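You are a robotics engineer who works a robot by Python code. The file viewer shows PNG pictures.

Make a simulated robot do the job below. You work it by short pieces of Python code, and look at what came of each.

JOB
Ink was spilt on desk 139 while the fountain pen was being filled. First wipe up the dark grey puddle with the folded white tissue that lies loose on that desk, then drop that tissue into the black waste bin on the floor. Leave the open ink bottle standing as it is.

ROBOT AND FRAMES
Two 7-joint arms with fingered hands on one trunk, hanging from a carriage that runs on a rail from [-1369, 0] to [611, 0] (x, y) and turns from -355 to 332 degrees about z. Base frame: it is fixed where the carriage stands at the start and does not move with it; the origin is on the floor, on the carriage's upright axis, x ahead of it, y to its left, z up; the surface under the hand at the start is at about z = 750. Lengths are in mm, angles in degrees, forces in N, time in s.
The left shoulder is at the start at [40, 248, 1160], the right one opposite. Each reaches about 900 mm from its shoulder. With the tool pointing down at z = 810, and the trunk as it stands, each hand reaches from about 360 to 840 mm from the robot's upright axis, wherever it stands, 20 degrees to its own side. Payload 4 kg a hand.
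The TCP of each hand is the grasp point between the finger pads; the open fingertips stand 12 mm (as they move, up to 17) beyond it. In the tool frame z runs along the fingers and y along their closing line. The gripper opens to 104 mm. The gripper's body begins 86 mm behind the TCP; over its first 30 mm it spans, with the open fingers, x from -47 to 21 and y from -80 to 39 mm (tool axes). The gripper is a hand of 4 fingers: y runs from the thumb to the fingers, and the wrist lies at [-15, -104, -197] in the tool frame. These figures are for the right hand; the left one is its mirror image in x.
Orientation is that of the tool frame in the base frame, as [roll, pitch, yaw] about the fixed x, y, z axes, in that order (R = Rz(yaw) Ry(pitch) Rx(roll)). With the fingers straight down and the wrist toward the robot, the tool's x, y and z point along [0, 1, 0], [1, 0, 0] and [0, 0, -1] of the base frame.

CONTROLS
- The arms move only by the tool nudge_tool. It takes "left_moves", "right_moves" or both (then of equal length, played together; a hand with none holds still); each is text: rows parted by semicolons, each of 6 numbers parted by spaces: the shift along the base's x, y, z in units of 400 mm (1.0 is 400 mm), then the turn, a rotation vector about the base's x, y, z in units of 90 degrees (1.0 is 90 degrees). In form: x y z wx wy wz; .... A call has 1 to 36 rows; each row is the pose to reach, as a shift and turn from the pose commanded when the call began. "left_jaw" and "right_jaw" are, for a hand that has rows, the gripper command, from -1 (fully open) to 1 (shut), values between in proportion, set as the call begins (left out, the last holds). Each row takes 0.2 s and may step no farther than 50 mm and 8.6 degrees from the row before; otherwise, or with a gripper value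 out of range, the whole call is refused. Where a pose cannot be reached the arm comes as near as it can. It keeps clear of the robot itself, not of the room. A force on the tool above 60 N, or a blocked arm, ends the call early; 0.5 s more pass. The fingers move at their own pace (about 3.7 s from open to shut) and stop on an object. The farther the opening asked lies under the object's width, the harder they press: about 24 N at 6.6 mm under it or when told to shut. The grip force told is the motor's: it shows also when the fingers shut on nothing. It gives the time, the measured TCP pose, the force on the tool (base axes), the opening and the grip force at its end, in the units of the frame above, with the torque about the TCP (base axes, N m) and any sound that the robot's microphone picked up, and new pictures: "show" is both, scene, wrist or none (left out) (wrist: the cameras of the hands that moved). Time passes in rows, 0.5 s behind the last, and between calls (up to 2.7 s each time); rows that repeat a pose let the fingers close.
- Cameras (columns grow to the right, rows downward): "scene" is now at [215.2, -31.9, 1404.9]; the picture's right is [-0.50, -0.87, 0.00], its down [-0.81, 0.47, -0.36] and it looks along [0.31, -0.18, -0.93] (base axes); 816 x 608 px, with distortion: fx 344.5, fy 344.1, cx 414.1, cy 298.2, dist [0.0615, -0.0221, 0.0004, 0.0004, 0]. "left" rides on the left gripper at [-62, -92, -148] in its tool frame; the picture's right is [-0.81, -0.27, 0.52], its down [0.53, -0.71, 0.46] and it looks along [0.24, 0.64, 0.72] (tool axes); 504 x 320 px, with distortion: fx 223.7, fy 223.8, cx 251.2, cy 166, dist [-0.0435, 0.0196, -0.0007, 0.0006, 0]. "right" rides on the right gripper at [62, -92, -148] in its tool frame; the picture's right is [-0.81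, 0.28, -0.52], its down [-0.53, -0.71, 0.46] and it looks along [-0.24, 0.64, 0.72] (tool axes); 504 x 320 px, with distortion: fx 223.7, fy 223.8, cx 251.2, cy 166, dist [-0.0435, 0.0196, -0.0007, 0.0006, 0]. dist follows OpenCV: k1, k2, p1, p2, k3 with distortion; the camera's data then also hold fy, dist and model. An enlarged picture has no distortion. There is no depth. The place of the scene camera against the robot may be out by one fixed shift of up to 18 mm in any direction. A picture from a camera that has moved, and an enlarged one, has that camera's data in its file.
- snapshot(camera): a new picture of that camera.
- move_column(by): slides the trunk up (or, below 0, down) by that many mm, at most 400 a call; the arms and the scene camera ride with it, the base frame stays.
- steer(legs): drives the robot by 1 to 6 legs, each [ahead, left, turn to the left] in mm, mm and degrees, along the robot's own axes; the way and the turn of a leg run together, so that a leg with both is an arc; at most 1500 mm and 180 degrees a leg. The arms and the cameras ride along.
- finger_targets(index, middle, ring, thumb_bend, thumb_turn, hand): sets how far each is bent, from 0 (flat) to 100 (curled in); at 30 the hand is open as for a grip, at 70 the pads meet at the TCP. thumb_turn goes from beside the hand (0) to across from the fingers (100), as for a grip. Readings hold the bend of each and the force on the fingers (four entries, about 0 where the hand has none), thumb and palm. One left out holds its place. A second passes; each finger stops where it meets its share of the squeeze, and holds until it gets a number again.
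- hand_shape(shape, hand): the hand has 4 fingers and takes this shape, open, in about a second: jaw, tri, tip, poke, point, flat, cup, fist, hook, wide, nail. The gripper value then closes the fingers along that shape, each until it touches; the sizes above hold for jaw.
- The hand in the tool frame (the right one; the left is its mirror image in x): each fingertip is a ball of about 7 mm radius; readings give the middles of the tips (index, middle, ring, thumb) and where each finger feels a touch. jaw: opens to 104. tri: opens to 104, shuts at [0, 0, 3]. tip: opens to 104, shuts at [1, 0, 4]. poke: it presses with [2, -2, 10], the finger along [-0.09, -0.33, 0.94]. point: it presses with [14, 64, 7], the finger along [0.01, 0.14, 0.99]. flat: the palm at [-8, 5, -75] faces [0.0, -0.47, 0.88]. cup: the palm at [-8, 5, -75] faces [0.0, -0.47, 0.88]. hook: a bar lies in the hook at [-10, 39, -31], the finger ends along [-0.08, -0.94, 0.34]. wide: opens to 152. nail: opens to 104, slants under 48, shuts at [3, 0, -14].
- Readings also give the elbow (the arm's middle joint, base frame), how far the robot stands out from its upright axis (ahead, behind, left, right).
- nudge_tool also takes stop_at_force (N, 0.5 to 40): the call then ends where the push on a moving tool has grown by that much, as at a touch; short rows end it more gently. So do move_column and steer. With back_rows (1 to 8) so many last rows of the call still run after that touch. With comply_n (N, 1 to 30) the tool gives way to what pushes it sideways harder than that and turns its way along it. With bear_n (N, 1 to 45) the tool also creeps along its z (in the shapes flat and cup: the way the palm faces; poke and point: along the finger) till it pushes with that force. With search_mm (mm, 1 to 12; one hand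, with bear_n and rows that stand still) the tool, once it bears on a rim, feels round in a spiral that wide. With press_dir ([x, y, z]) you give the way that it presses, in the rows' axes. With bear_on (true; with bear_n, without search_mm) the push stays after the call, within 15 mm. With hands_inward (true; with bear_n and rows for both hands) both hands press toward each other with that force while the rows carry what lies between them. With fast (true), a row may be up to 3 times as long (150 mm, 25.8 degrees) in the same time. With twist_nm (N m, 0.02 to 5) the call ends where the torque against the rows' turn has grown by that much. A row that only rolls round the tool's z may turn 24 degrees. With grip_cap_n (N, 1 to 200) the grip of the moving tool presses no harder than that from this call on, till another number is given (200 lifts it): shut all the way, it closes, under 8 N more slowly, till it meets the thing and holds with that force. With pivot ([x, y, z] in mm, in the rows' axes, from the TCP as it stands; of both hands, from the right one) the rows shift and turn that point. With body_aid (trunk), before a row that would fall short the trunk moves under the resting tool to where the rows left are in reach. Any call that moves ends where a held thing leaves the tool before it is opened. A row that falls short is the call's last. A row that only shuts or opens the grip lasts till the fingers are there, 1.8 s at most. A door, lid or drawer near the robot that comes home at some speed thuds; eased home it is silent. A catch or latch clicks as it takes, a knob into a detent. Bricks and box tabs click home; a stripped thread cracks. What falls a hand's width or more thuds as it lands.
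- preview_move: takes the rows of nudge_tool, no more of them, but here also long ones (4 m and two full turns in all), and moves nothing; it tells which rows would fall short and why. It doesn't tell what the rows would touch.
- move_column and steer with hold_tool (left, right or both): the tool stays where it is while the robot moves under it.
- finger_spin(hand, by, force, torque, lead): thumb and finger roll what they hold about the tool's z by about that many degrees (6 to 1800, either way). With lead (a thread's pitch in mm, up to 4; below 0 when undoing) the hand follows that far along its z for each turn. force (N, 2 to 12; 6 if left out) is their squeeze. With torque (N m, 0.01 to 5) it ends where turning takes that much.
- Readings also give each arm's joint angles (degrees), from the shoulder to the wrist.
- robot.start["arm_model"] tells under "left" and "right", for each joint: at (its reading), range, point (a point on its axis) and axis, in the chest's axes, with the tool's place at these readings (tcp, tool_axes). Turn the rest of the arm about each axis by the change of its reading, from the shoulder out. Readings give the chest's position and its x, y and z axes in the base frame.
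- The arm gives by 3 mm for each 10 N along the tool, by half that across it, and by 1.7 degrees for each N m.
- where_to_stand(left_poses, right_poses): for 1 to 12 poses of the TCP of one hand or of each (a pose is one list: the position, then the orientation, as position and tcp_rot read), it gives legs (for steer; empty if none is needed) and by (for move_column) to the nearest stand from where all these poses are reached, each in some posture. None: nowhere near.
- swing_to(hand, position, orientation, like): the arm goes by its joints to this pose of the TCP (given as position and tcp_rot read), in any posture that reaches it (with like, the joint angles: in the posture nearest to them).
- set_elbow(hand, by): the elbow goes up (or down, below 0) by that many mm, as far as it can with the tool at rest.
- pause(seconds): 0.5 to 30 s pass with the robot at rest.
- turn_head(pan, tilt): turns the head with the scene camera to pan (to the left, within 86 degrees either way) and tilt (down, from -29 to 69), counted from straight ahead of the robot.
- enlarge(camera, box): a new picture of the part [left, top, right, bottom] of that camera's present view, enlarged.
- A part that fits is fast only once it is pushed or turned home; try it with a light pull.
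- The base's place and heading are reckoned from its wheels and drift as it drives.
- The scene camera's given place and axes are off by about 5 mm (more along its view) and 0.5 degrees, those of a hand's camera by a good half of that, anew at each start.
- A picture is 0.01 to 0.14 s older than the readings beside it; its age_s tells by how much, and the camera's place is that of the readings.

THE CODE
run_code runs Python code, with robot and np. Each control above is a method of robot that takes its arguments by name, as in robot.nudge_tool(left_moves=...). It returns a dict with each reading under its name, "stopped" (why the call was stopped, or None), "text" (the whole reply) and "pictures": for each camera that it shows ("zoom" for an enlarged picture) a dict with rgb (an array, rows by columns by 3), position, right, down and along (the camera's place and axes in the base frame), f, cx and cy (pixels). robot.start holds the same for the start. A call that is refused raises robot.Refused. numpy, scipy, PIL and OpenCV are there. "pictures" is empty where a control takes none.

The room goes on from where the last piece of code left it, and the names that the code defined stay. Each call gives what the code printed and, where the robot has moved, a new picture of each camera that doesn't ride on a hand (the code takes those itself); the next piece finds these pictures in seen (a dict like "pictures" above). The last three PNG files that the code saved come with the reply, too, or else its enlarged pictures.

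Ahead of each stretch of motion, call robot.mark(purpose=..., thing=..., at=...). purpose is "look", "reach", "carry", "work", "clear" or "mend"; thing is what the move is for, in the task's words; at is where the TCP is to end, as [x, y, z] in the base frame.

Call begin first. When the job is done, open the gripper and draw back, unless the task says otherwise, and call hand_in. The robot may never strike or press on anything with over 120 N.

Request:
begin()

```text
The code runs in /workdir/runs/start0.
time_s: 0.0
left_position: [513.5, 29.7, 983.5]
left_tcp_rot: [180.0, -0.1, 89.9]
left_force: [-0.8, 0.0, 0.5]
left_moment: [0.0, -0.01, 0.02]
left_grip_width: 103.7
left_finger_force: 0.1
left_shape: jaw
left_bend: [30.0, 30.0, 30.0, 30.0, 97.0]
left_finger forces: [0.0, 0.0, 0.1, 0.1, 0.0, 0.0]
left_fingertips: [[-6.4, 58.2, 3.2], [11.2, 59.2, 4.1], [27.8, 59.5, 0.5], [-0.3, -59.6, 2.1]]
left_joint angles: [38.3, 0.3, -34.0, 113.7, 1.0, -114.6, 34.4]
left_elbow: [264.5, 233.7, 921.5]
right_position: [424.5, -424.6, 981.0]
right_tcp_rot: [-180.0, 0.0, 90.0]
right_force: [0.3, -0.3, 0.0]
right_moment: [0.02, -0.04, -0.01]
right_grip_width: 103.8
right_finger_force: 0.1
right_shape: jaw
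right_bend: [30.0, 30.0, 30.0, 30.0, 97.0]
right_finger forces: [0.0, 0.0, 0.1, 0.1, 0.0, 0.0]
right_fingertips: [[6.6, 58.4, 3.3], [-11.3, 59.1, 4.2], [-28.4, 58.8, 0.2], [-0.2, -58.7, 1.5]]
right_joint angles: [-17.1, 61.6, 34.3, 130.5, 62.6, -83.9, 21.6]
right_elbow: [21.0, -540.5, 1018.9]
trunk travel left (down, up): [-282.0, 481.0]
robot x, y, heading: [-0.4, -1.1, -0.3]
stands out: [590.0, 94.0, 316.0, 620.0]
chest position: [-0.1, 1.1, 1160.0]
chest axes: [[1.0, 0.0, 0.0], [0.0, 1.0, 0.0], [0.0, 0.0, 1.0]]
head pan, tilt: [-30.0, 68.8]
at 0 s; pictures: scene
```

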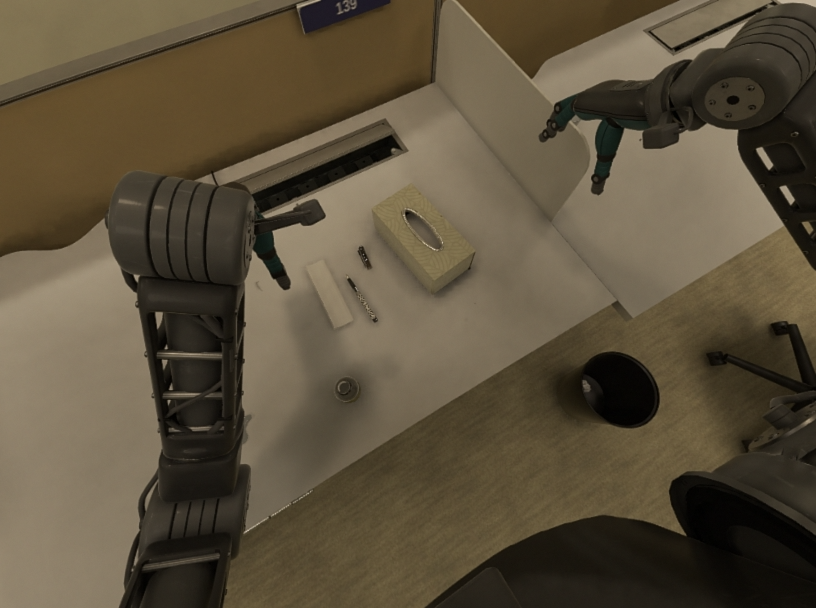

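```python
import numpy as np, cv2
from PIL import Image
print(robot.start.keys())
print(robot.start['arm_model'])
s=robot.start['pictures']['scene']
print({k:v for k,v in s.items() if k!='rgb'})
r=robot.snapshot(camera='left'); L0=r['pictures']['left']; print({k:v for k,v in L0.items() if k!='rgb'})
r=robot.snapshot(camera='right'); R0=r['pictures']['right']
Image.fromarray(L0['rgb']).resize((1008,640),Image.LANCZOS).save('l.png')
Image.fromarray(R0['rgb']).resize((1008,640),Image.LANCZOS).save('r.png')
z=robot.enlarge(camera='scene',box=[200,220,440,460])['pictures']['zoom']
print({k:v for k,v in z.items() if k!='rgb'}, z['rgb'].shape)
Image.fromarray(z['rgb']).save('z.png')
```

```text
dict_keys(['stopped', 'text', 'time_s', 'left_position', 'left_tcp_rot', 'left_force', 'left_moment', 'left_grip_width', 'left_finger_force', 'left_shape', 'left_bend', 'left_finger forces', 'left_fingertips', 'left_joint angles', 'left_elbow', 'right_position', 'right_tcp_rot', 'right_force', 'right_moment', 'right_grip_width', 'right_finger_force', 'right_shape', 'right_bend', 'right_finger forces', 'right_fingertips', 'right_joint angles', 'right_elbow', 'trunk travel left (down, up)', 'robot x, y, heading', 'stands out', 'chest position', 'chest axes', 'head pan, tilt', 'pictures', 'arm_model'])
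{'left': {'at': [38.27, 0.3, -33.97, 113.7, 1.05, -114.57, 34.41], 'range': [[-66.0, 170.0], [-23.0, 147.0], [-147.0, 147.0], [2.0, 144.0], [-164.0, 164.0], [-115.0, 115.0], [-172.0, 172.0]], 'point': [[40.0, 176.5, 0.0], [40.0, 248.3, 0.0], [100.3, 248.8, -76.4], [261.0, 232.8, -239.0], [325.8, 168.2, -166.6], [409.2, 45.4, 20.7], [442.3, 45.4, -23.2]], 'axis': [[0.0, -1.0, 0.0], [0.7851, 0.0, 0.6194], [-0.6194, -0.0052, 0.7851], [-0.4361, -0.8293, -0.3495], [-0.3489, 0.5138, -0.7838], [-0.4512, -0.8251, -0.34], [-0.6019, 0.0, 0.7986]], 'slides': [False, False, False, False, False, False, False], 'tcp': [513.7, 30.4, -176.5], 'tool_axes': [[-0.0001, 1.0, -0.0001], [1.0, 0.0001, 0.0001], [0.0001, -0.0001, -1.0]]}, 'right': {'at': [-17.09, 61.61, 34.3, 130.46, 62.61, -83.85, 21.62], 'range': [[-66.0, 170.0], [-23.0, 147.0], [-147.0, 147.0], [2.0, 144.0], [-164.0, 164.0], [-115.0, 115.0], [-172.0, 172.0]], 'point': [[40.0, -176.5, 0.0], [40.0, -248.3, 0.0], [26.4, -333.9, -44.2], [23.4, -542.0, -140.3], [129.1, -526.6, -93.4], [320.9, -438.9, 19.1], [353.9, -438.9, -24.9]], 'axis': [[0.0, -1.0, 0.0], [-0.9558, 0.0, 0.294], [-0.1398, -0.8797, -0.4545], [-0.3249, -0.3928, 0.8603], [0.8024, 0.367, 0.4706], [0.295, -0.9294, 0.2219], [0.6017, 0.0003, -0.7987]], 'slides': [False, False, False, False, False, False, False], 'tcp': [425.3, -423.8, -178.2], 'tool_axes': [[-0.0008, 1.0, -0.0002], [1.0, 0.0008, -0.0001], [-0.0001, -0.0002, -1.0]]}}
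{'position': array([ 215.2,  -31.9, 1404.9]), 'right': array([-0.4998, -0.8661,  0.    ]), 'down': array([-0.8073,  0.4659, -0.3624]), 'along': array([ 0.3139, -0.1811, -0.932 ]), 'f': 344.5, 'cx': 414.1, 'cy': 298.2, 'fy': 344.1, 'dist': array([ 0.0615, -0.0221,  0.0004,  0.0004,  0.    ]), 'model': 'radial', 'age_s': 0.055}
{'position': array([ 420.8,  -29.3, 1131.9]), 'right': array([-0.2752, -0.811 , -0.5163]), 'down': array([-0.714 ,  0.532 , -0.4551]), 'along': array([ 0.6438,  0.2434, -0.7254]), 'f': 223.7, 'cx': 251.2, 'cy': 166.0, 'fy': 223.8, 'dist': array([-0.0435,  0.0196, -0.0007,  0.0006,  0.    ]), 'model': 'radial', 'age_s': 0.042}
{'position': array([ 215.2,  -31.9, 1404.9]), 'right': array([-0.4998, -0.8661,  0.    ]), 'down': array([-0.8073,  0.4659, -0.3624]), 'along': array([ 0.3139, -0.1811, -0.932 ]), 'f': 876.9, 'cx': 642.2, 'cy': 198.6, 'age_s': 0.055} (606, 816, 3)
at 0 s; pictures: l.png, r.png, z.png
```

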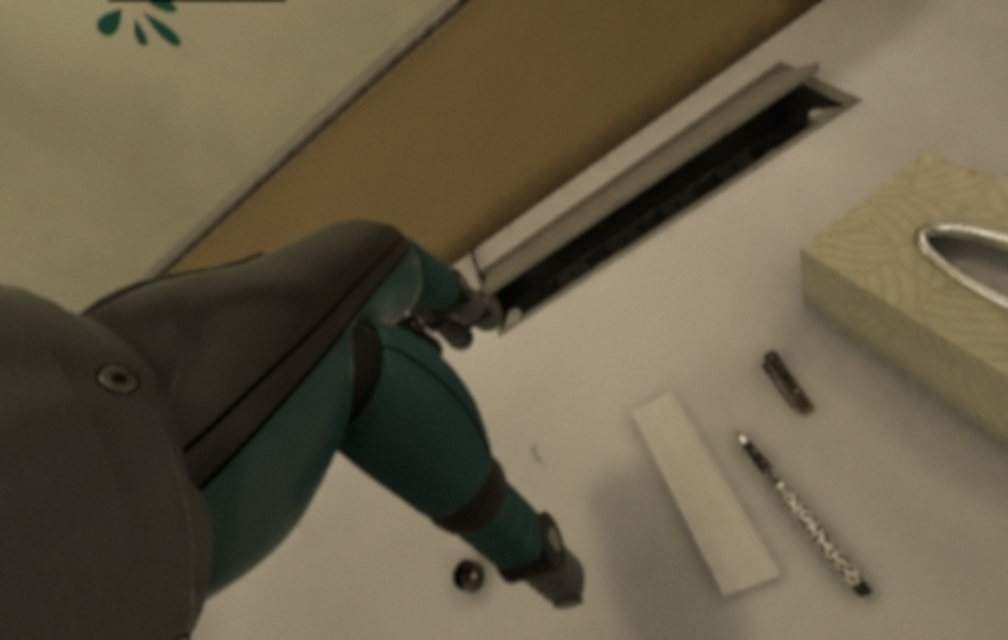

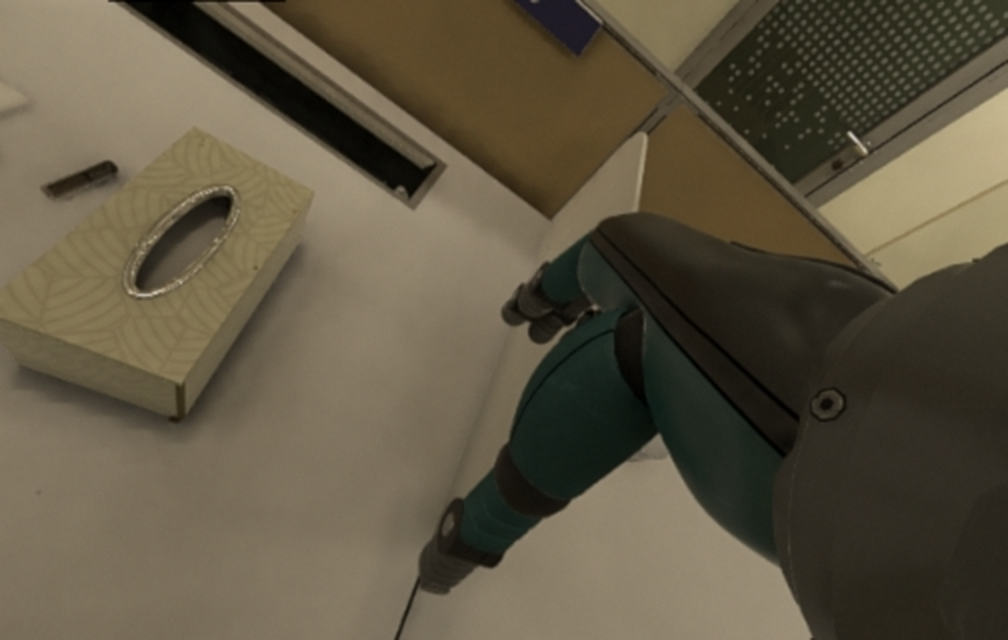

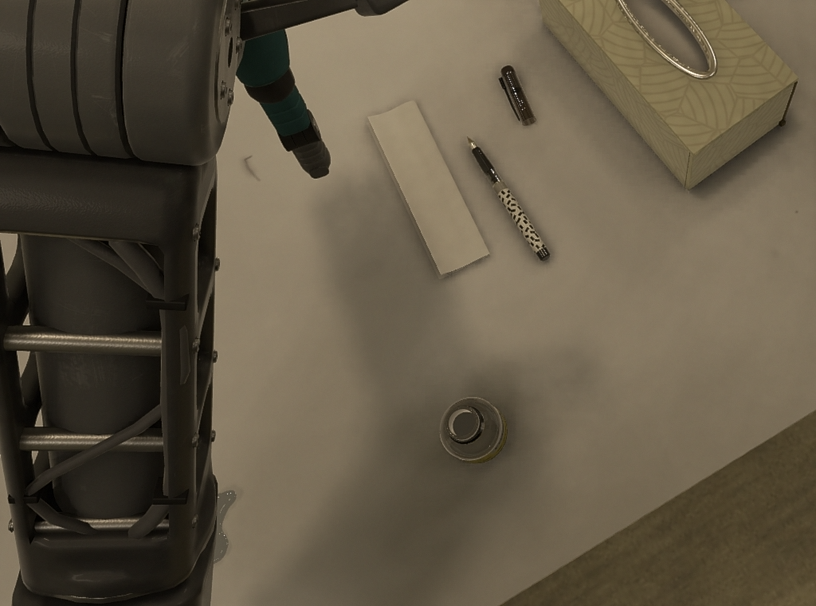

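```python
def ray(c,u,v):
    fy=c.get('fy',c['f'])
    if c.get('dist') is not None:
        K=np.array([[c['f'],0,c['cx']],[0,fy,c['cy']],[0,0,1.]])
        x,y=cv2.undistortPoints(np.array([[[u,v]]],float),K,np.array(c['dist'],float))[0,0]
    else:
        x,y=(u-c['cx'])/c['f'],(v-c['cy'])/fy
    d=np.array(c['along'])+x*np.array(c['right'])+y*np.array(c['down'])
    return np.array(c['position'],float),d/np.linalg.norm(d)
def onz(c,u,v,z=750):
    p,d=ray(c,u,v); return p+d*(z-p[2])/d[2]
def proj(c,P):
    d=np.array(P,float)-c['position']
    q=np.array([d@c['right'],d@c['down'],d@c['along']])
    fy=c.get('fy',c['f'])
    K=np.array([[c['f'],0,c['cx']],[0,fy,c['cy']],[0,0,1.]])
    D=np.array(c['dist'],float) if c.get('dist') is not None else np.zeros(5)
    return cv2.projectPoints(q.reshape(1,1,3),np.zeros(3),np.zeros(3),K,D)[0][0,0]
def tri(*obs):
    A=np.zeros((3,3));b=np.zeros(3);rs=[]
    for c,u,v in obs:
        p,d=ray(c,u,v);M=np.eye(3)-np.outer(d,d);A+=M;b+=M@p;rs.append((p,M))
    X=np.linalg.solve(A,b)
    return X,[round(float(np.linalg.norm(M@(X-p))),1) for p,M in rs]
np.set_printoptions(precision=1,suppress=True)
Z0=z;S0=s
for n,a,b in [('FL',(368,117),(632,408)),('FR',(414,100),(672,392)),('NR',(490,256),(780,574)),('NL',(442,277),(726,597)),('nib',(469,138),(739,433)),('penend',(546,259),(866,592))]:
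    print(n,onz(Z0,*a),onz(L0,b[0]/2-.25,b[1]/2-.25),tri((Z0,*a),(L0,b[0]/2-.25,b[1]/2-.25)))
print('bottle',onz(Z0,478,432),onz(Z0,465,423,810))
print('puddle edge',onz(Z0,235,492),onz(Z0,225,550))
print('cap',onz(L0,234,288))
print('desk edge',onz(S0,245,532),onz(S0,615,302))
print('bin',onz(S0,620,390,300),onz(S0,620,390,250))
for i,b in enumerate([[290,245,390,340],[220,385,290,455],[550,330,680,440]]):
    z=robot.enlarge(camera='scene',box=b)['pictures']['zoom']; globals()['Z%d'%(i+1)]=z
    Image.fromarray(np.clip(z['rgb']*1.5,0,255).astype('uint8')).save('z%d.png'%i)
```

```text
FL [612.8   1.9 750. ] [598.5  10.2 750. ] (array([546.7,  -2.5, 860. ]), [1.4, 1.4])
FR [608.1 -37.8 750. ] [593.2 -26.9 750. ] (array([543.5, -32.2, 858.8]), [4.7, 4.7])
NR [453.5 -32.1 750. ] [443.1 -22.2 750. ] (array([440.7, -27.5, 786.2]), [4.6, 4.6])
NL [456.8   7.7 750. ] [442.9  16.7 750. ] (array([439.5,   7.8, 799. ]), [3.1, 3.1])
nib [553.4 -62.4 750. ] [536.4 -53.  750. ] (array([514.4, -53.7, 824.4]), [5.3, 5.3])
penend [429.5 -68.9 750. ] [418.3 -59.9 750. ] (array([418.8, -62.2, 781.2]), [4.9, 4.9])
bottle [337.9  35.  750. ] [336.1  33.8 810. ]
puddle edge [386.7 202.5 750. ] [353.9 222.  750. ]
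cap [531.3 215.6 750. ]
desk edge [226.5 269.2 750. ] [ 228.5 -502.2  750. ]
bin [  11.9 -641.   300. ] [   2.7 -668.5  250. ]
at 0 s; pictures: z0.png, z1.png, z2.png
```

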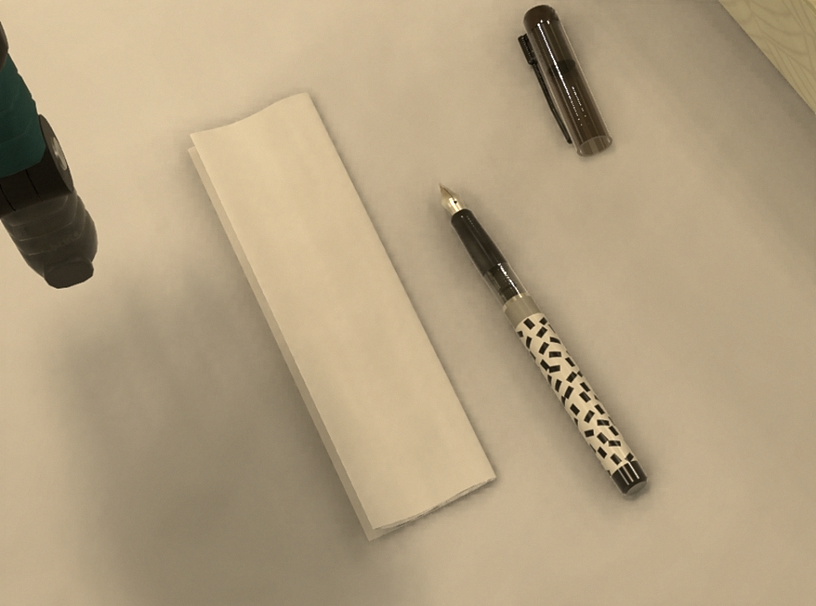

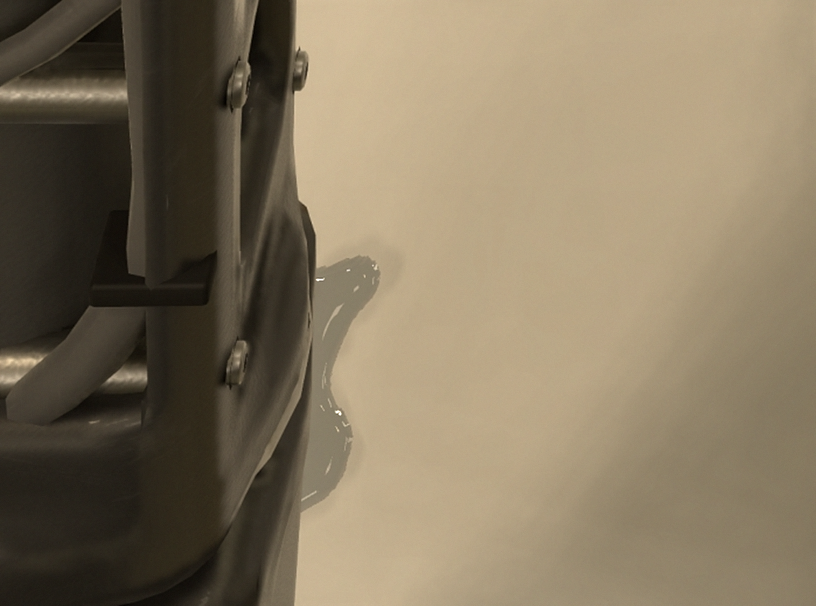

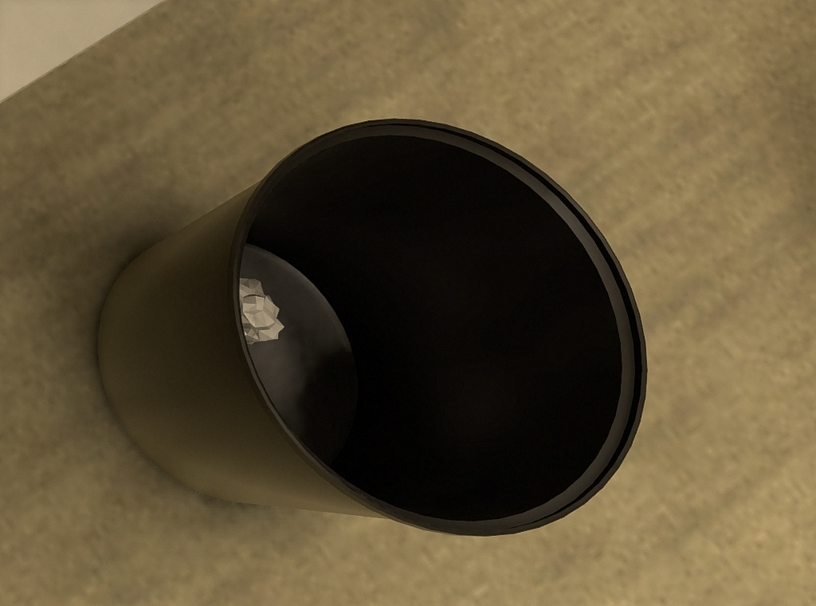

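```python
from scipy.spatial.transform import Rotation as Rot
def Rm(rpy): return Rot.from_euler('xyz',rpy,degrees=True).as_matrix()
def tips(r,h): return np.array(r[h+'_position'])+np.array(r[h+'_fingertips'])@Rm(r[h+'_tcp_rot']).T
st=robot.start
def show(c,name,pts=(),gain=1.5,scale=1):
    im=np.clip(c['rgb'].astype(float)*gain,0,255).astype('uint8')
    if scale!=1: im=cv2.resize(im,None,fx=scale,fy=scale,interpolation=cv2.INTER_CUBIC)
    im=np.ascontiguousarray(im)
    for P in pts:
        u,v=(proj(c,P)+.5)*scale-.5; cv2.drawMarker(im,(int(round(u)),int(round(v))),(255,0,0),cv2.MARKER_CROSS,12,1)
    Image.fromarray(im).save(name)
ZA=robot.enlarge(camera='scene',box=[245,245,325,305])['pictures']['zoom']; show(ZA,'a.png',tips(st,'left'),2)
ZB=robot.enlarge(camera='scene',box=[520,105,640,205])['pictures']['zoom']; show(ZB,'b.png',tips(st,'right'),2)
ZL=robot.enlarge(camera='left',box=[290,170,460,310])['pictures']['zoom']; show(ZL,'c.png')
print([proj(ZA,p) for p in tips(st,'left')],[proj(ZB,p) for p in tips(st,'right')])
print('FR from right cam',onz(R0,15,49.5), tri((R0,15,49.5),(L0,335.7,195.7)))
print('box corner',tri((R0,97.5,63.5),(L0,400.5,125)), 'tray corner',tri((R0,223,82),(L0,392,31)),tri((R0,207,104),(L0,430,50)))
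print(robot.preview_move(left_moves="0.01 -0.11 -0.55 0 0 0; 0.01 -0.11 -0.3 0 0 0; -0.38 0.52 -0.3 0 0 0; -0.38 0.52 -0.55 0 0 0;-0.5 0.52 -0.55 0 0 0;-0.5 0.65 -0.55 0 0 0")['text'])
```

```text
[array([ 118.6, -222.3]), array([   1. , -171.3]), array([-124.5, -136.6]), array([389.9, 456. ])] [array([181.1, 240.3]), array([232.9, 214.7]), array([291.1, 178.5]), array([502. , 546.9])]
FR from right cam [596.9 -28.7 750. ] (array([596.1, -27.3, 748.1]), [1.8, 1.8])
box corner (array([ 609.1, -158.1,  818.7]), [1.6, 1.6]) tray corner (array([ 863.6, -324.4,  753.9]), [1.2, 1.2]) (array([ 758.4, -325.6,  749.5]), [1.0, 1.0])
left hand would fall short: row 3, 4, 5, 6 (row 3: joint 4 at its end (1 is at the shoulder); short by 56.0 mm and 0.0 degrees; the last pose is in reach with the trunk moved by 50.0 mm; with body_aid the robot looks for a place from which the rows are in reach)
left fingertips at the last pose, as now bent (base frame): [[372.0, 284.0, 760.0], [373.0, 301.0, 759.0], [374.0, 318.0, 763.0], [255.0, 290.0, 761.0]]
at 0 s; pictures: scene, a.png, b.png, c.png
```

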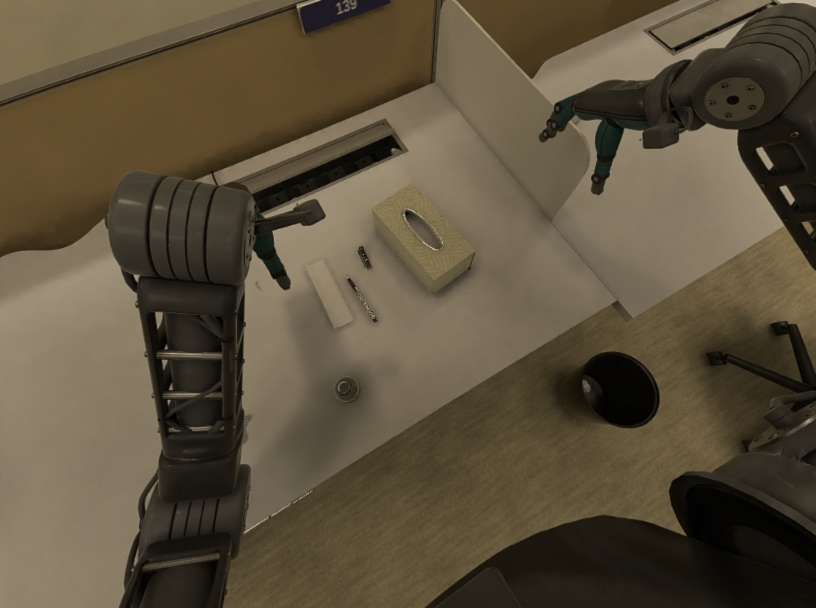

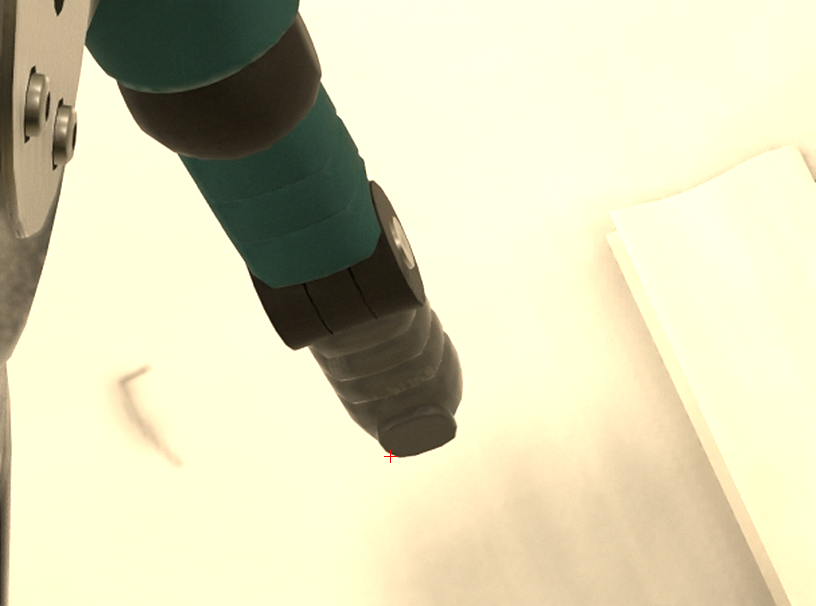

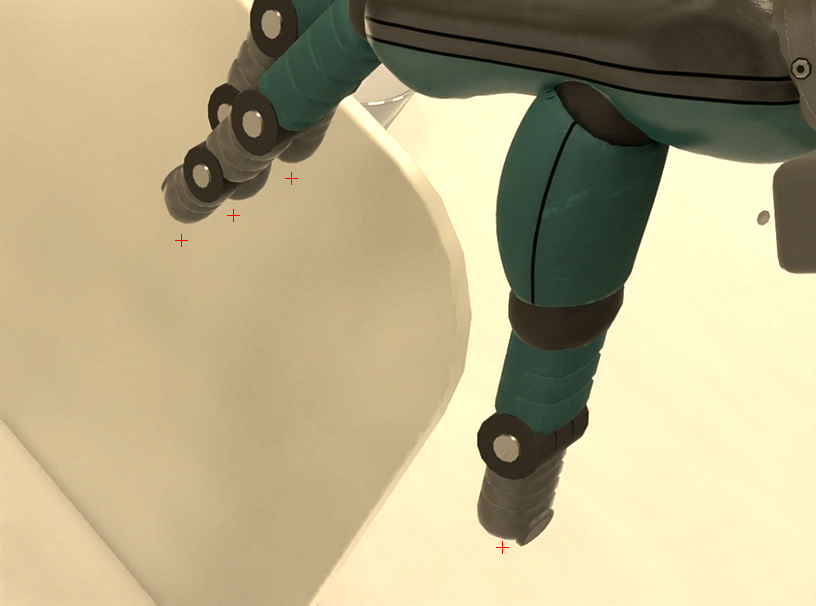

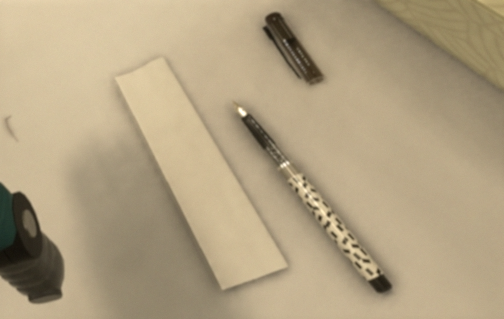

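```python
OFF=np.array([-12,8,0.])
def cs(c):
    c=dict(c); c['position']=np.array(c['position'])+OFF; return c
S=cs(S0)
for n,p in [('div back',(436,84)),('div front',(552,220)),('L0',(0,255)),('L1',(50,250)),('L2',(110,222)),('L3',(0,430)),('L4',(0,607)),('box1',(432,294)),('box2',(470,269))]: print(n,onz(S,*p),onz(S,*p,1000))
print('chair wheels',onz(S,715,358,30),onz(S,780,328,30),onz(S,750,445,30))
print('div top back',tri((S,445,0),(R0,322,66)))
Z3c=cs(Z3)
rim=[(400,120),(520,158),(610,255),(647,370),(615,475),(480,535),(360,508),(270,415),(229,290),(260,185),(320,137)]
base=[(160,240),(120,275),(98,350),(115,420),(160,472)]
def circ(P):
    P=np.array(P)[:,:2];A=np.c_[2*P,np.ones(len(P))];s=np.linalg.lstsq(A,(P**2).sum(1),rcond=None)[0];return s[:2],np.sqrt(s[2]+s[:2]@s[:2])
print('base',circ([onz(Z3c,*p,0) for p in base]))
for h in (240,270,300,330): print(h,circ([onz(Z3c,*p,h) for p in rim]))
def rowstr(rows): return '; '.join(' '.join('%.5f'%v for v in r) for r in rows)
def rel(p0,R0_,p,R): return list((np.array(p,float)-p0)/400)+list(Rot.from_matrix(R@R0_.T).as_rotvec(degrees=True)/90)
def Ry(y): return Rm([180,0,y])
pr=np.array(st['right_position']);pl=np.array(st['left_position'])
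for tgt,y in [((450,520,1000),110),((430,560,980),120),((520,480,980),100),((430,480,980),90)]:
    print(tgt,y,robot.preview_move(left_moves=rowstr([rel(pl,Ry(90),(540,260,985),Ry((90+y)/2)),rel(pl,Ry(90),tgt,Ry(y))]))['text'])
print(robot.where_to_stand(right_poses=[[520,0,762,180,0,90],[360,240,762,180,0,120],[310,300,762,180,0,120],[400,300,762,180,0,120],[360,240,762,180,0,90],[0,-640,420,180,0,0]])['text'])
```

```text
div back [ 918.1 -502.6  750. ] [ 645.2 -319.9 1000. ]
div front [ 432.3 -507.7  750. ] [ 344.9 -323.  1000. ]
L0 [932.2 538.2 750. ] [ 653.9  323.7 1000. ]
L1 [894.  448.5 750. ] [ 630.3  268.2 1000. ]
L2 [904.  327.9 750. ] [ 636.5  193.6 1000. ]
L3 [568.7 584.5 750. ] [ 429.2  352.3 1000. ]
L4 [305.6 624.4 750. ] [ 266.5  376.9 1000. ]
box1 [ 413.4 -187.5  750. ] [ 333.2 -125.1 1000. ]
box2 [ 422.2 -286.1  750. ] [ 338.6 -186.  1000. ]
chair wheels [ -134.  -1179.1    30. ] [ -172.2 -1490.     30. ] [ -413.3 -1043.4    30. ]
div top back (array([ 909.1, -504.9,  936.6]), [1.5, 1.5])
base (array([  -3. , -656.1]), np.float64(96.23567843781485))
240 (array([  -7.1, -667.5]), np.float64(120.4439322741094))
270 (array([  -1.7, -650.9]), np.float64(117.342105535145))
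300 (array([   3.7, -634.3]), np.float64(114.24027879617678))
330 (array([   9.1, -617.7]), np.float64(111.13845205720757))
(450, 520, 1000) 110 every row is in reach
left fingertips at the last pose, as now bent (base frame): [[507.0, 535.0, 997.0], [502.0, 551.0, 996.0], [497.0, 568.0, 1000.0], [395.0, 501.0, 998.0]]
(430, 560, 980) 120 every row is in reach
left fingertips at the last pose, as now bent (base frame): [[483.0, 585.0, 977.0], [476.0, 600.0, 976.0], [468.0, 615.0, 980.0], [379.0, 531.0, 978.0]]
(520, 480, 980) 100 every row is in reach
left fingertips at the last pose, as now bent (base frame): [[578.0, 485.0, 977.0], [576.0, 502.0, 976.0], [574.0, 519.0, 980.0], [462.0, 470.0, 978.0]]
(430, 480, 980) 90 every row is in reach
left fingertips at the last pose, as now bent (base frame): [[488.0, 475.0, 977.0], [489.0, 492.0, 976.0], [490.0, 509.0, 980.0], [371.0, 481.0, 978.0]]
legs: [[-225.0, 0.0, 0.0], [0.0, 0.0, 30.0]]
by: -200.0
at 0 s; pictures: scene
```

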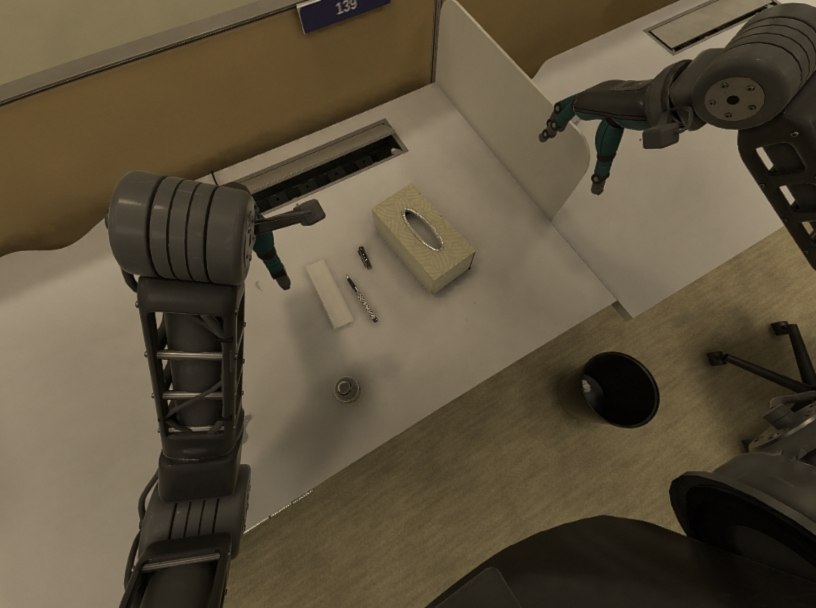

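```python
for P in [[520,0,762,180,0,90],[360,240,762,180,0,120],[310,300,762,180,0,120],[400,300,762,180,0,120],[360,240,762,180,0,90],[310,300,762,180,0,140],[400,320,762,180,0,140],[0,-640,420,180,0,0],[0,-650,480,180,0,0]]:
    print('R',P,robot.where_to_stand(right_poses=[P])['text'].replace('\n',' '))
for P in [[520,-12,762,180,0,90],[360,240,762,180,0,90],[310,240,762,180,0,90],[310,300,762,180,0,90],[310,200,762,180,0,90],[360,240,850,180,0,90]]:
    print('L',P,robot.where_to_stand(left_poses=[P])['text'].replace('\n',' '))
lrow=rel(pl,Ry(90),(430,600,980),Ry(120))
for yw in (90,120,140):
    rr=[rel(pr,Ry(90),p,Ry(y)) for p,y in [((500,-100,900),90),((520,0,762),90),((500,20,850),90),((360,240,850),yw),((360,240,762),yw),((310,300,762),yw),((400,300,762),yw)]]
    print(yw,robot.preview_move(left_moves=rowstr([lrow]*len(rr)),right_moves=rowstr(rr))['text'])
ll=[rel(pl,Ry(90),p,Ry(y)) for p,y in [((520,-12,762),90),((500,20,850),90),((400,240,830),90),((360,240,762),90),((310,300,762),90),((300,200,762),90)]]
print(robot.preview_move(left_moves=rowstr(ll))['text'])
```

```text
R [520, 0, 762, 180, 0, 90] legs: [] by: 0.0
R [360, 240, 762, 180, 0, 120] legs: [[75.0, 0.0, 0.0]] by: 100.0
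R [310, 300, 762, 180, 0, 120] legs: [[0.0, 0.0, 30.0]] by: 100.0
R [400, 300, 762, 180, 0, 120] legs: [[0.0, 0.0, 30.0]] by: 0.0
R [360, 240, 762, 180, 0, 90] legs: [[0.0, 0.0, 30.0]] by: 0.0
R [310, 300, 762, 180, 0, 140] legs: [[150.0, 0.0, 0.0]] by: 0.0
R [400, 320, 762, 180, 0, 140] legs: [[75.0, 0.0, 0.0]] by: -200.0
R [0, -640, 420, 180, 0, 0] legs: [] by: -100.0
R [0, -650, 480, 180, 0, 0] legs: [] by: -100.0
L [520, -12, 762, 180, 0, 90] legs: [] by: 0.0
L [360, 240, 762, 180, 0, 90] legs: [] by: 0.0
L [310, 240, 762, 180, 0, 90] legs: [] by: 100.0
L [310, 300, 762, 180, 0, 90] legs: [] by: 0.0
L [310, 200, 762, 180, 0, 90] legs: [] by: 100.0
L [360, 240, 850, 180, 0, 90] legs: [] by: 100.0
90 right hand would fall short: row 6, 7 (row 6: the arm would meet the robot's body; short by 47.0 mm and 0.0 degrees; no clear posture reaches the last pose from here; with body_aid the robot looks for a place from which the rows are in reach)
left fingertips at the last pose, as now bent (base frame): [[483.0, 625.0, 977.0], [476.0, 640.0, 976.0], [468.0, 655.0, 980.0], [379.0, 571.0, 978.0]]
right fingertips at the last pose, as now bent (base frame): [[459.0, 307.0, 760.0], [460.0, 290.0, 759.0], [460.0, 273.0, 763.0], [342.0, 301.0, 761.0]]
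120 every row is in reach
left fingertips at the last pose, as now bent (base frame): [[483.0, 625.0, 977.0], [476.0, 640.0, 976.0], [468.0, 655.0, 980.0], [379.0, 571.0, 978.0]]
right fingertips at the last pose, as now bent (base frame): [[448.0, 335.0, 760.0], [457.0, 321.0, 759.0], [466.0, 306.0, 763.0], [350.0, 271.0, 761.0]]
140 every row is in reach
left fingertips at the last pose, as now bent (base frame): [[483.0, 625.0, 977.0], [476.0, 640.0, 976.0], [468.0, 655.0, 980.0], [379.0, 571.0, 978.0]]
right fingertips at the last pose, as now bent (base frame): [[433.0, 349.0, 760.0], [447.0, 339.0, 759.0], [460.0, 328.0, 763.0], [363.0, 256.0, 761.0]]
left hand would fall short: row 5, 6 (row 5: joint 4 at its end (1 is at the shoulder); short by 7.0 mm and 0.0 degrees; the last pose is in reach with the trunk moved by 50.0 mm; with body_aid the robot looks for a place from which the rows are in reach)
left fingertips at the last pose, as now bent (base frame): [[358.0, 195.0, 759.0], [359.0, 212.0, 758.0], [360.0, 229.0, 762.0], [241.0, 201.0, 760.0]]
at 0 s; pictures: scene
```

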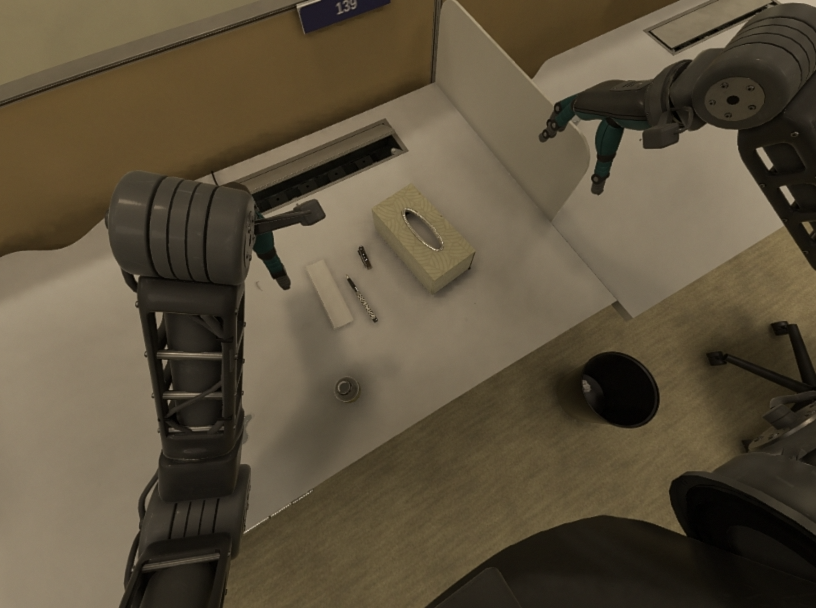

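```python
from scipy.interpolate import PchipInterpolator
last=st
def brief(r,h='left'):
    print('stopped:',r['stopped'])
    for k in r:
        if k.startswith(h+'_') or k in('time_s','robot x, y, heading','chest position') or 'sound' in k or 'mean' in k: print(' ',k,r[k])
def go(way,yaw=None,n=8,R1=None,ease=True,preview=False,**kw):
    global last
    p0=np.array(last['left_position'],float);R0_=Rm(last['left_tcp_rot'])
    P=np.vstack([p0]+[np.array(w,float) for w in way])
    d=np.r_[0,np.cumsum(np.linalg.norm(np.diff(P,axis=0),axis=1)+1e-6)];d/=d[-1]
    f=PchipInterpolator(d,P)
    if R1 is None: R1=R0_ if yaw is None else Ry(yaw)
    rv=Rot.from_matrix(R1@R0_.T).as_rotvec(degrees=True)
    t=np.arange(1,n+1)/n
    s=0.5*t+0.5*(3*t**2-2*t**3) if ease else t
    rows=[list((f(a)-p0)/400)+list(rv*a/90) for a in s]
    if preview: print(robot.preview_move(left_moves=rowstr(rows))['text']);return
    last=robot.nudge_tool(left_moves=rowstr(rows),**kw);return last
robot.mark(purpose='reach',thing='folded white tissue',at=[520,-9,768])
r=go([(520,-9,800)],yaw=88,n=8,left_jaw=-0.2,show='wrist');brief(r)
L1=r['pictures']['left'];show(L1,'l.png',tips(r,'left'),1.6,2)
print(tips(r,'left'))
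```

```text
stopped: None
  time_s 2.2
  left_position [521.0, -6.0, 798.3]
  left_tcp_rot [179.9, 0.0, 88.1]
  left_force [-0.4, -0.6, 0.5]
  left_moment [-0.01, 0.01, 0.0]
  left_grip_width 62.5
  left_finger_force 0.1
  left_shape jaw
  left_bend [46.0, 46.0, 46.0, 46.0, 99.0]
  left_finger forces [0.1, 0.0, 0.0, 0.0, 0.1, 0.1]
  left_fingertips [[-6.2, 38.1, 3.7], [10.4, 39.1, 4.5], [27.0, 39.0, -0.6], [-0.3, -38.9, 3.6]]
  left_joint angles [32.1, 12.2, -52.4, 102.2, 4.1, -88.4, 51.9]
  left_elbow [225.3, 294.2, 896.4]
  robot x, y, heading [-0.4, -1.1, -0.3]
  chest position [-0.1, 1.2, 1159.9]
[[558.9 -13.5 794.7]
 [560.4   3.1 793.9]
 [560.9  19.7 799. ]
 [482.1  -5.  794.6]]
at 2 s; pictures: scene, l.png
```

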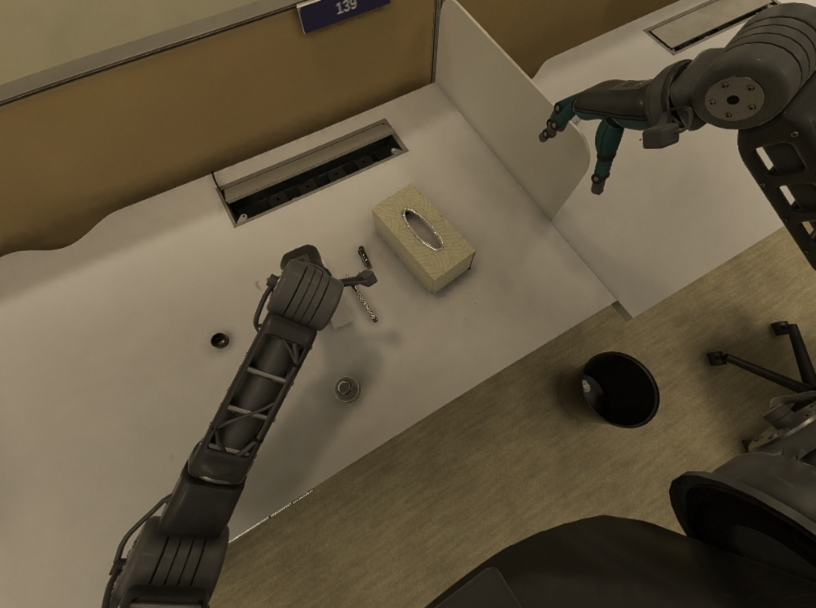

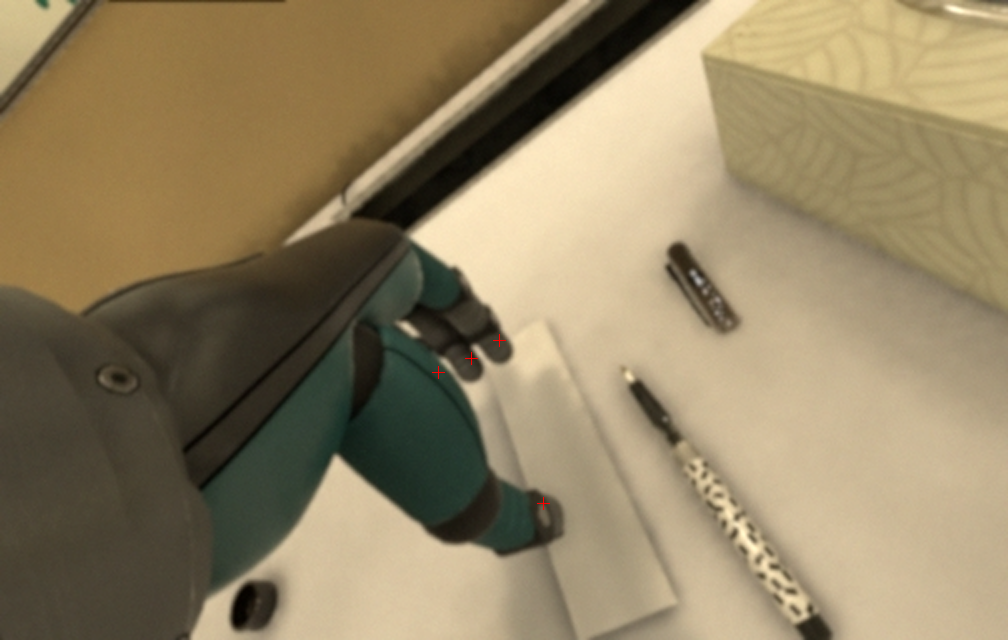

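```python
h=lambda u,v:(u/2-.25,v/2-.25)
for n,a,b in [('FR',(546,320),(672,392)),('NR',(677,603),(780,574)),('NL',(582,640),(726,597)),('nib',(623,366),(738,431))]:
    print(n,onz(L1,*h(*a),752),tri((L1,*h(*a)),(L0,*h(*b))))
print(onz(L1,*h(500,415),752))
z=cs(robot.enlarge(camera='scene',box=[170,370,300,490])['pictures']['zoom']);show(z,'z.png');Z4=z
```

```text
FR [589.1 -30.4 752. ] (array([597.5, -27.7, 741.5]), [1.0, 1.0])
NR [441.3 -23.6 752. ] (array([442.7, -22. , 743.6]), [0.7, 0.7])
NL [443.5  16.7 752. ] (array([443.1,  16.3, 753.1]), [0.3, 0.3])
nib [537.1 -53.  752. ] (array([537.8, -53.1, 751. ]), [0.1, 0.1])
[551.8  16.4 752. ]
at 2 s; pictures: z.png
```

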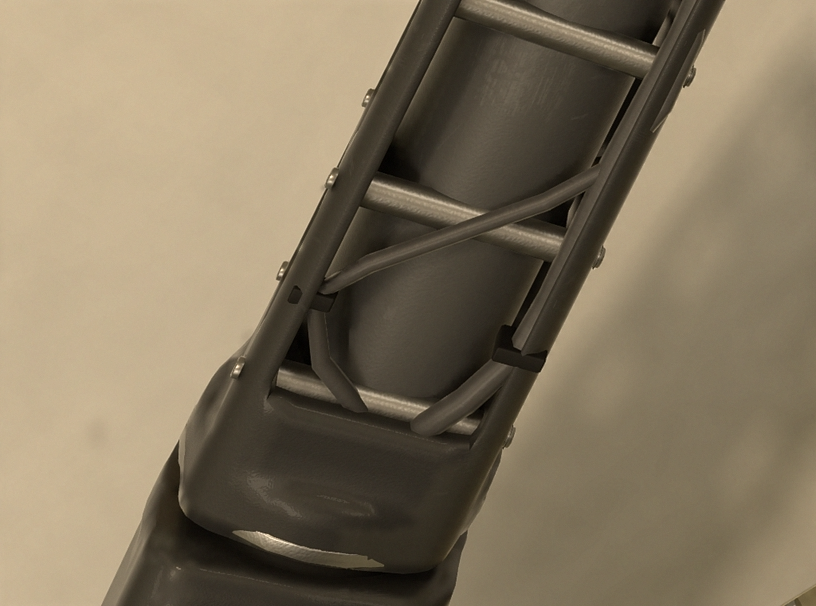

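```python
r=go([(519,-8,757)],n=9,ease=False,stop_at_force=3,show='wrist');brief(r);print(r['text'][:400])
L2=r['pictures']['left'];show(L2,'l.png',tips(r,'left'),1.6,2)
print(tips(r,'left'))
```

```text
stopped: stopped in row 9 (left hand): the force on the tool changed by as much as was asked; the commanded pose now lies on the row's line, as far along as the tool got
  time_s 4.8
  left_position [519.4, -9.4, 762.3]
  left_tcp_rot [179.8, 0.0, 88.1]
  left_force [0.4, -0.2, 1.9]
  left_moment [0.03, -0.02, -0.03]
  left_grip_width 62.3
  left_finger_force 0.0
  left_shape jaw
  left_bend [46.0, 46.0, 46.0, 46.0, 99.0]
  left_finger forces [0.1, 0.0, 0.0, 0.1, 0.0, 0.1]
  left_fingertips [[-6.2, 38.1, 3.7], [10.4, 39.1, 4.5], [27.0, 39.0, -0.6], [-0.3, -38.9, 3.6]]
  left_joint angles [29.8, 12.0, -53.8, 98.7, 1.8, -83.7, 53.1]
  left_elbow [216.2, 291.9, 888.3]
  robot x, y, heading [-0.4, -1.1, -0.3]
  chest position [0.0, 1.2, 1159.8]
time_s: 4.8
left_position: [519.4, -9.4, 762.3]
left_tcp_rot: [179.8, 0.0, 88.1]
left_force: [0.4, -0.2, 1.9]
left_moment: [0.03, -0.02, -0.03]
left_grip_width: 62.3
left_finger_force: 0.0
left_shape: jaw
left_bend: [46.0, 46.0, 46.0, 46.0, 99.0]
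left_finger forces: [0.1, 0.0, 0.0, 0.1, 0.0, 0.1]
left_fingertips: [[-6.2, 38.1, 3.7], [10.4, 39.1, 4.5], [27.0, 39.0, -0.6], [-0.3, -38.9, 3.6]]
left_j
[[557.3 -16.9 758.7]
 [558.8  -0.3 757.9]
 [559.3  16.3 763. ]
 [480.5  -8.4 758.6]]
at 5 s; pictures: scene, l.png
```

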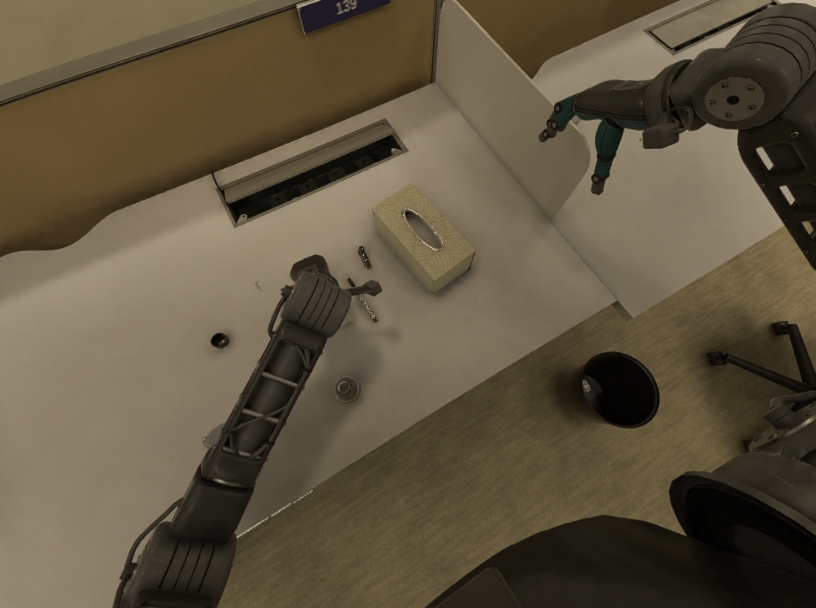

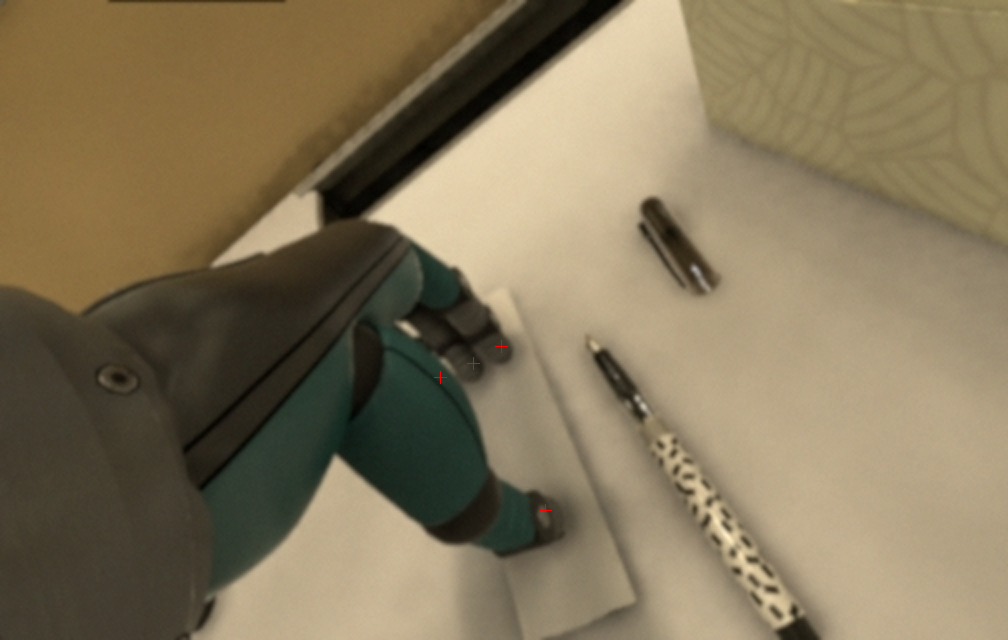

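```python
Z5=cs(robot.enlarge(camera='scene',box=[180,400,260,460])['pictures']['zoom']);show(Z5,'z.png')
robot.mark(purpose='reach',thing='folded white tissue',at=[519,-9,761])
last=r=robot.nudge_tool(left_moves=rowstr([[0]*6]*5),left_jaw=1,bear_n=5,show='wrist');brief(r)
L3=r['pictures']['left'];show(L3,'l.png',(),1.6,2)
z=robot.enlarge(camera='left',box=[190,150,350,290])['pictures']['zoom'];show(z,'lz.png',(),1.8,2)
print(tips(r,'left'))
```

```text
stopped: None
  time_s 8.5
  left_position [519.7, -9.2, 762.8]
  left_tcp_rot [179.8, 0.1, 88.1]
  left_force [-0.1, 0.5, 5.4]
  left_mean force [-0.02, 0.64, 5.04]
  left_moment [0.04, 0.07, 0.01]
  left_grip_width 0.0
  left_finger_force 24.5
  left_shape jaw
  left_bend [70.0, 71.0, 72.0, 70.0, 100.0]
  left_finger forces [0.0, 0.1, 0.0, 0.0, 0.1, 0.1]
  left_fingertips [[-6.0, 2.3, 3.7], [6.9, 1.7, 5.1], [27.0, 0.0, 1.1], [0.0, -12.7, 3.5]]
  left_joint angles [29.7, 12.0, -53.7, 98.7, 1.8, -83.7, 53.0]
  left_elbow [216.2, 291.9, 888.3]
  right_mean force [0.13, -0.12, -0.07]
  robot x, y, heading [-0.4, -1.1, -0.3]
  chest position [0.2, 1.1, 1159.9]
[[521.8 -15.3 759.1]
 [521.6  -2.4 757.7]
 [520.6  17.8 761.7]
 [507.   -8.8 759.3]]
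at 9 s; pictures: scene, z.png, l.png, lz.png
```

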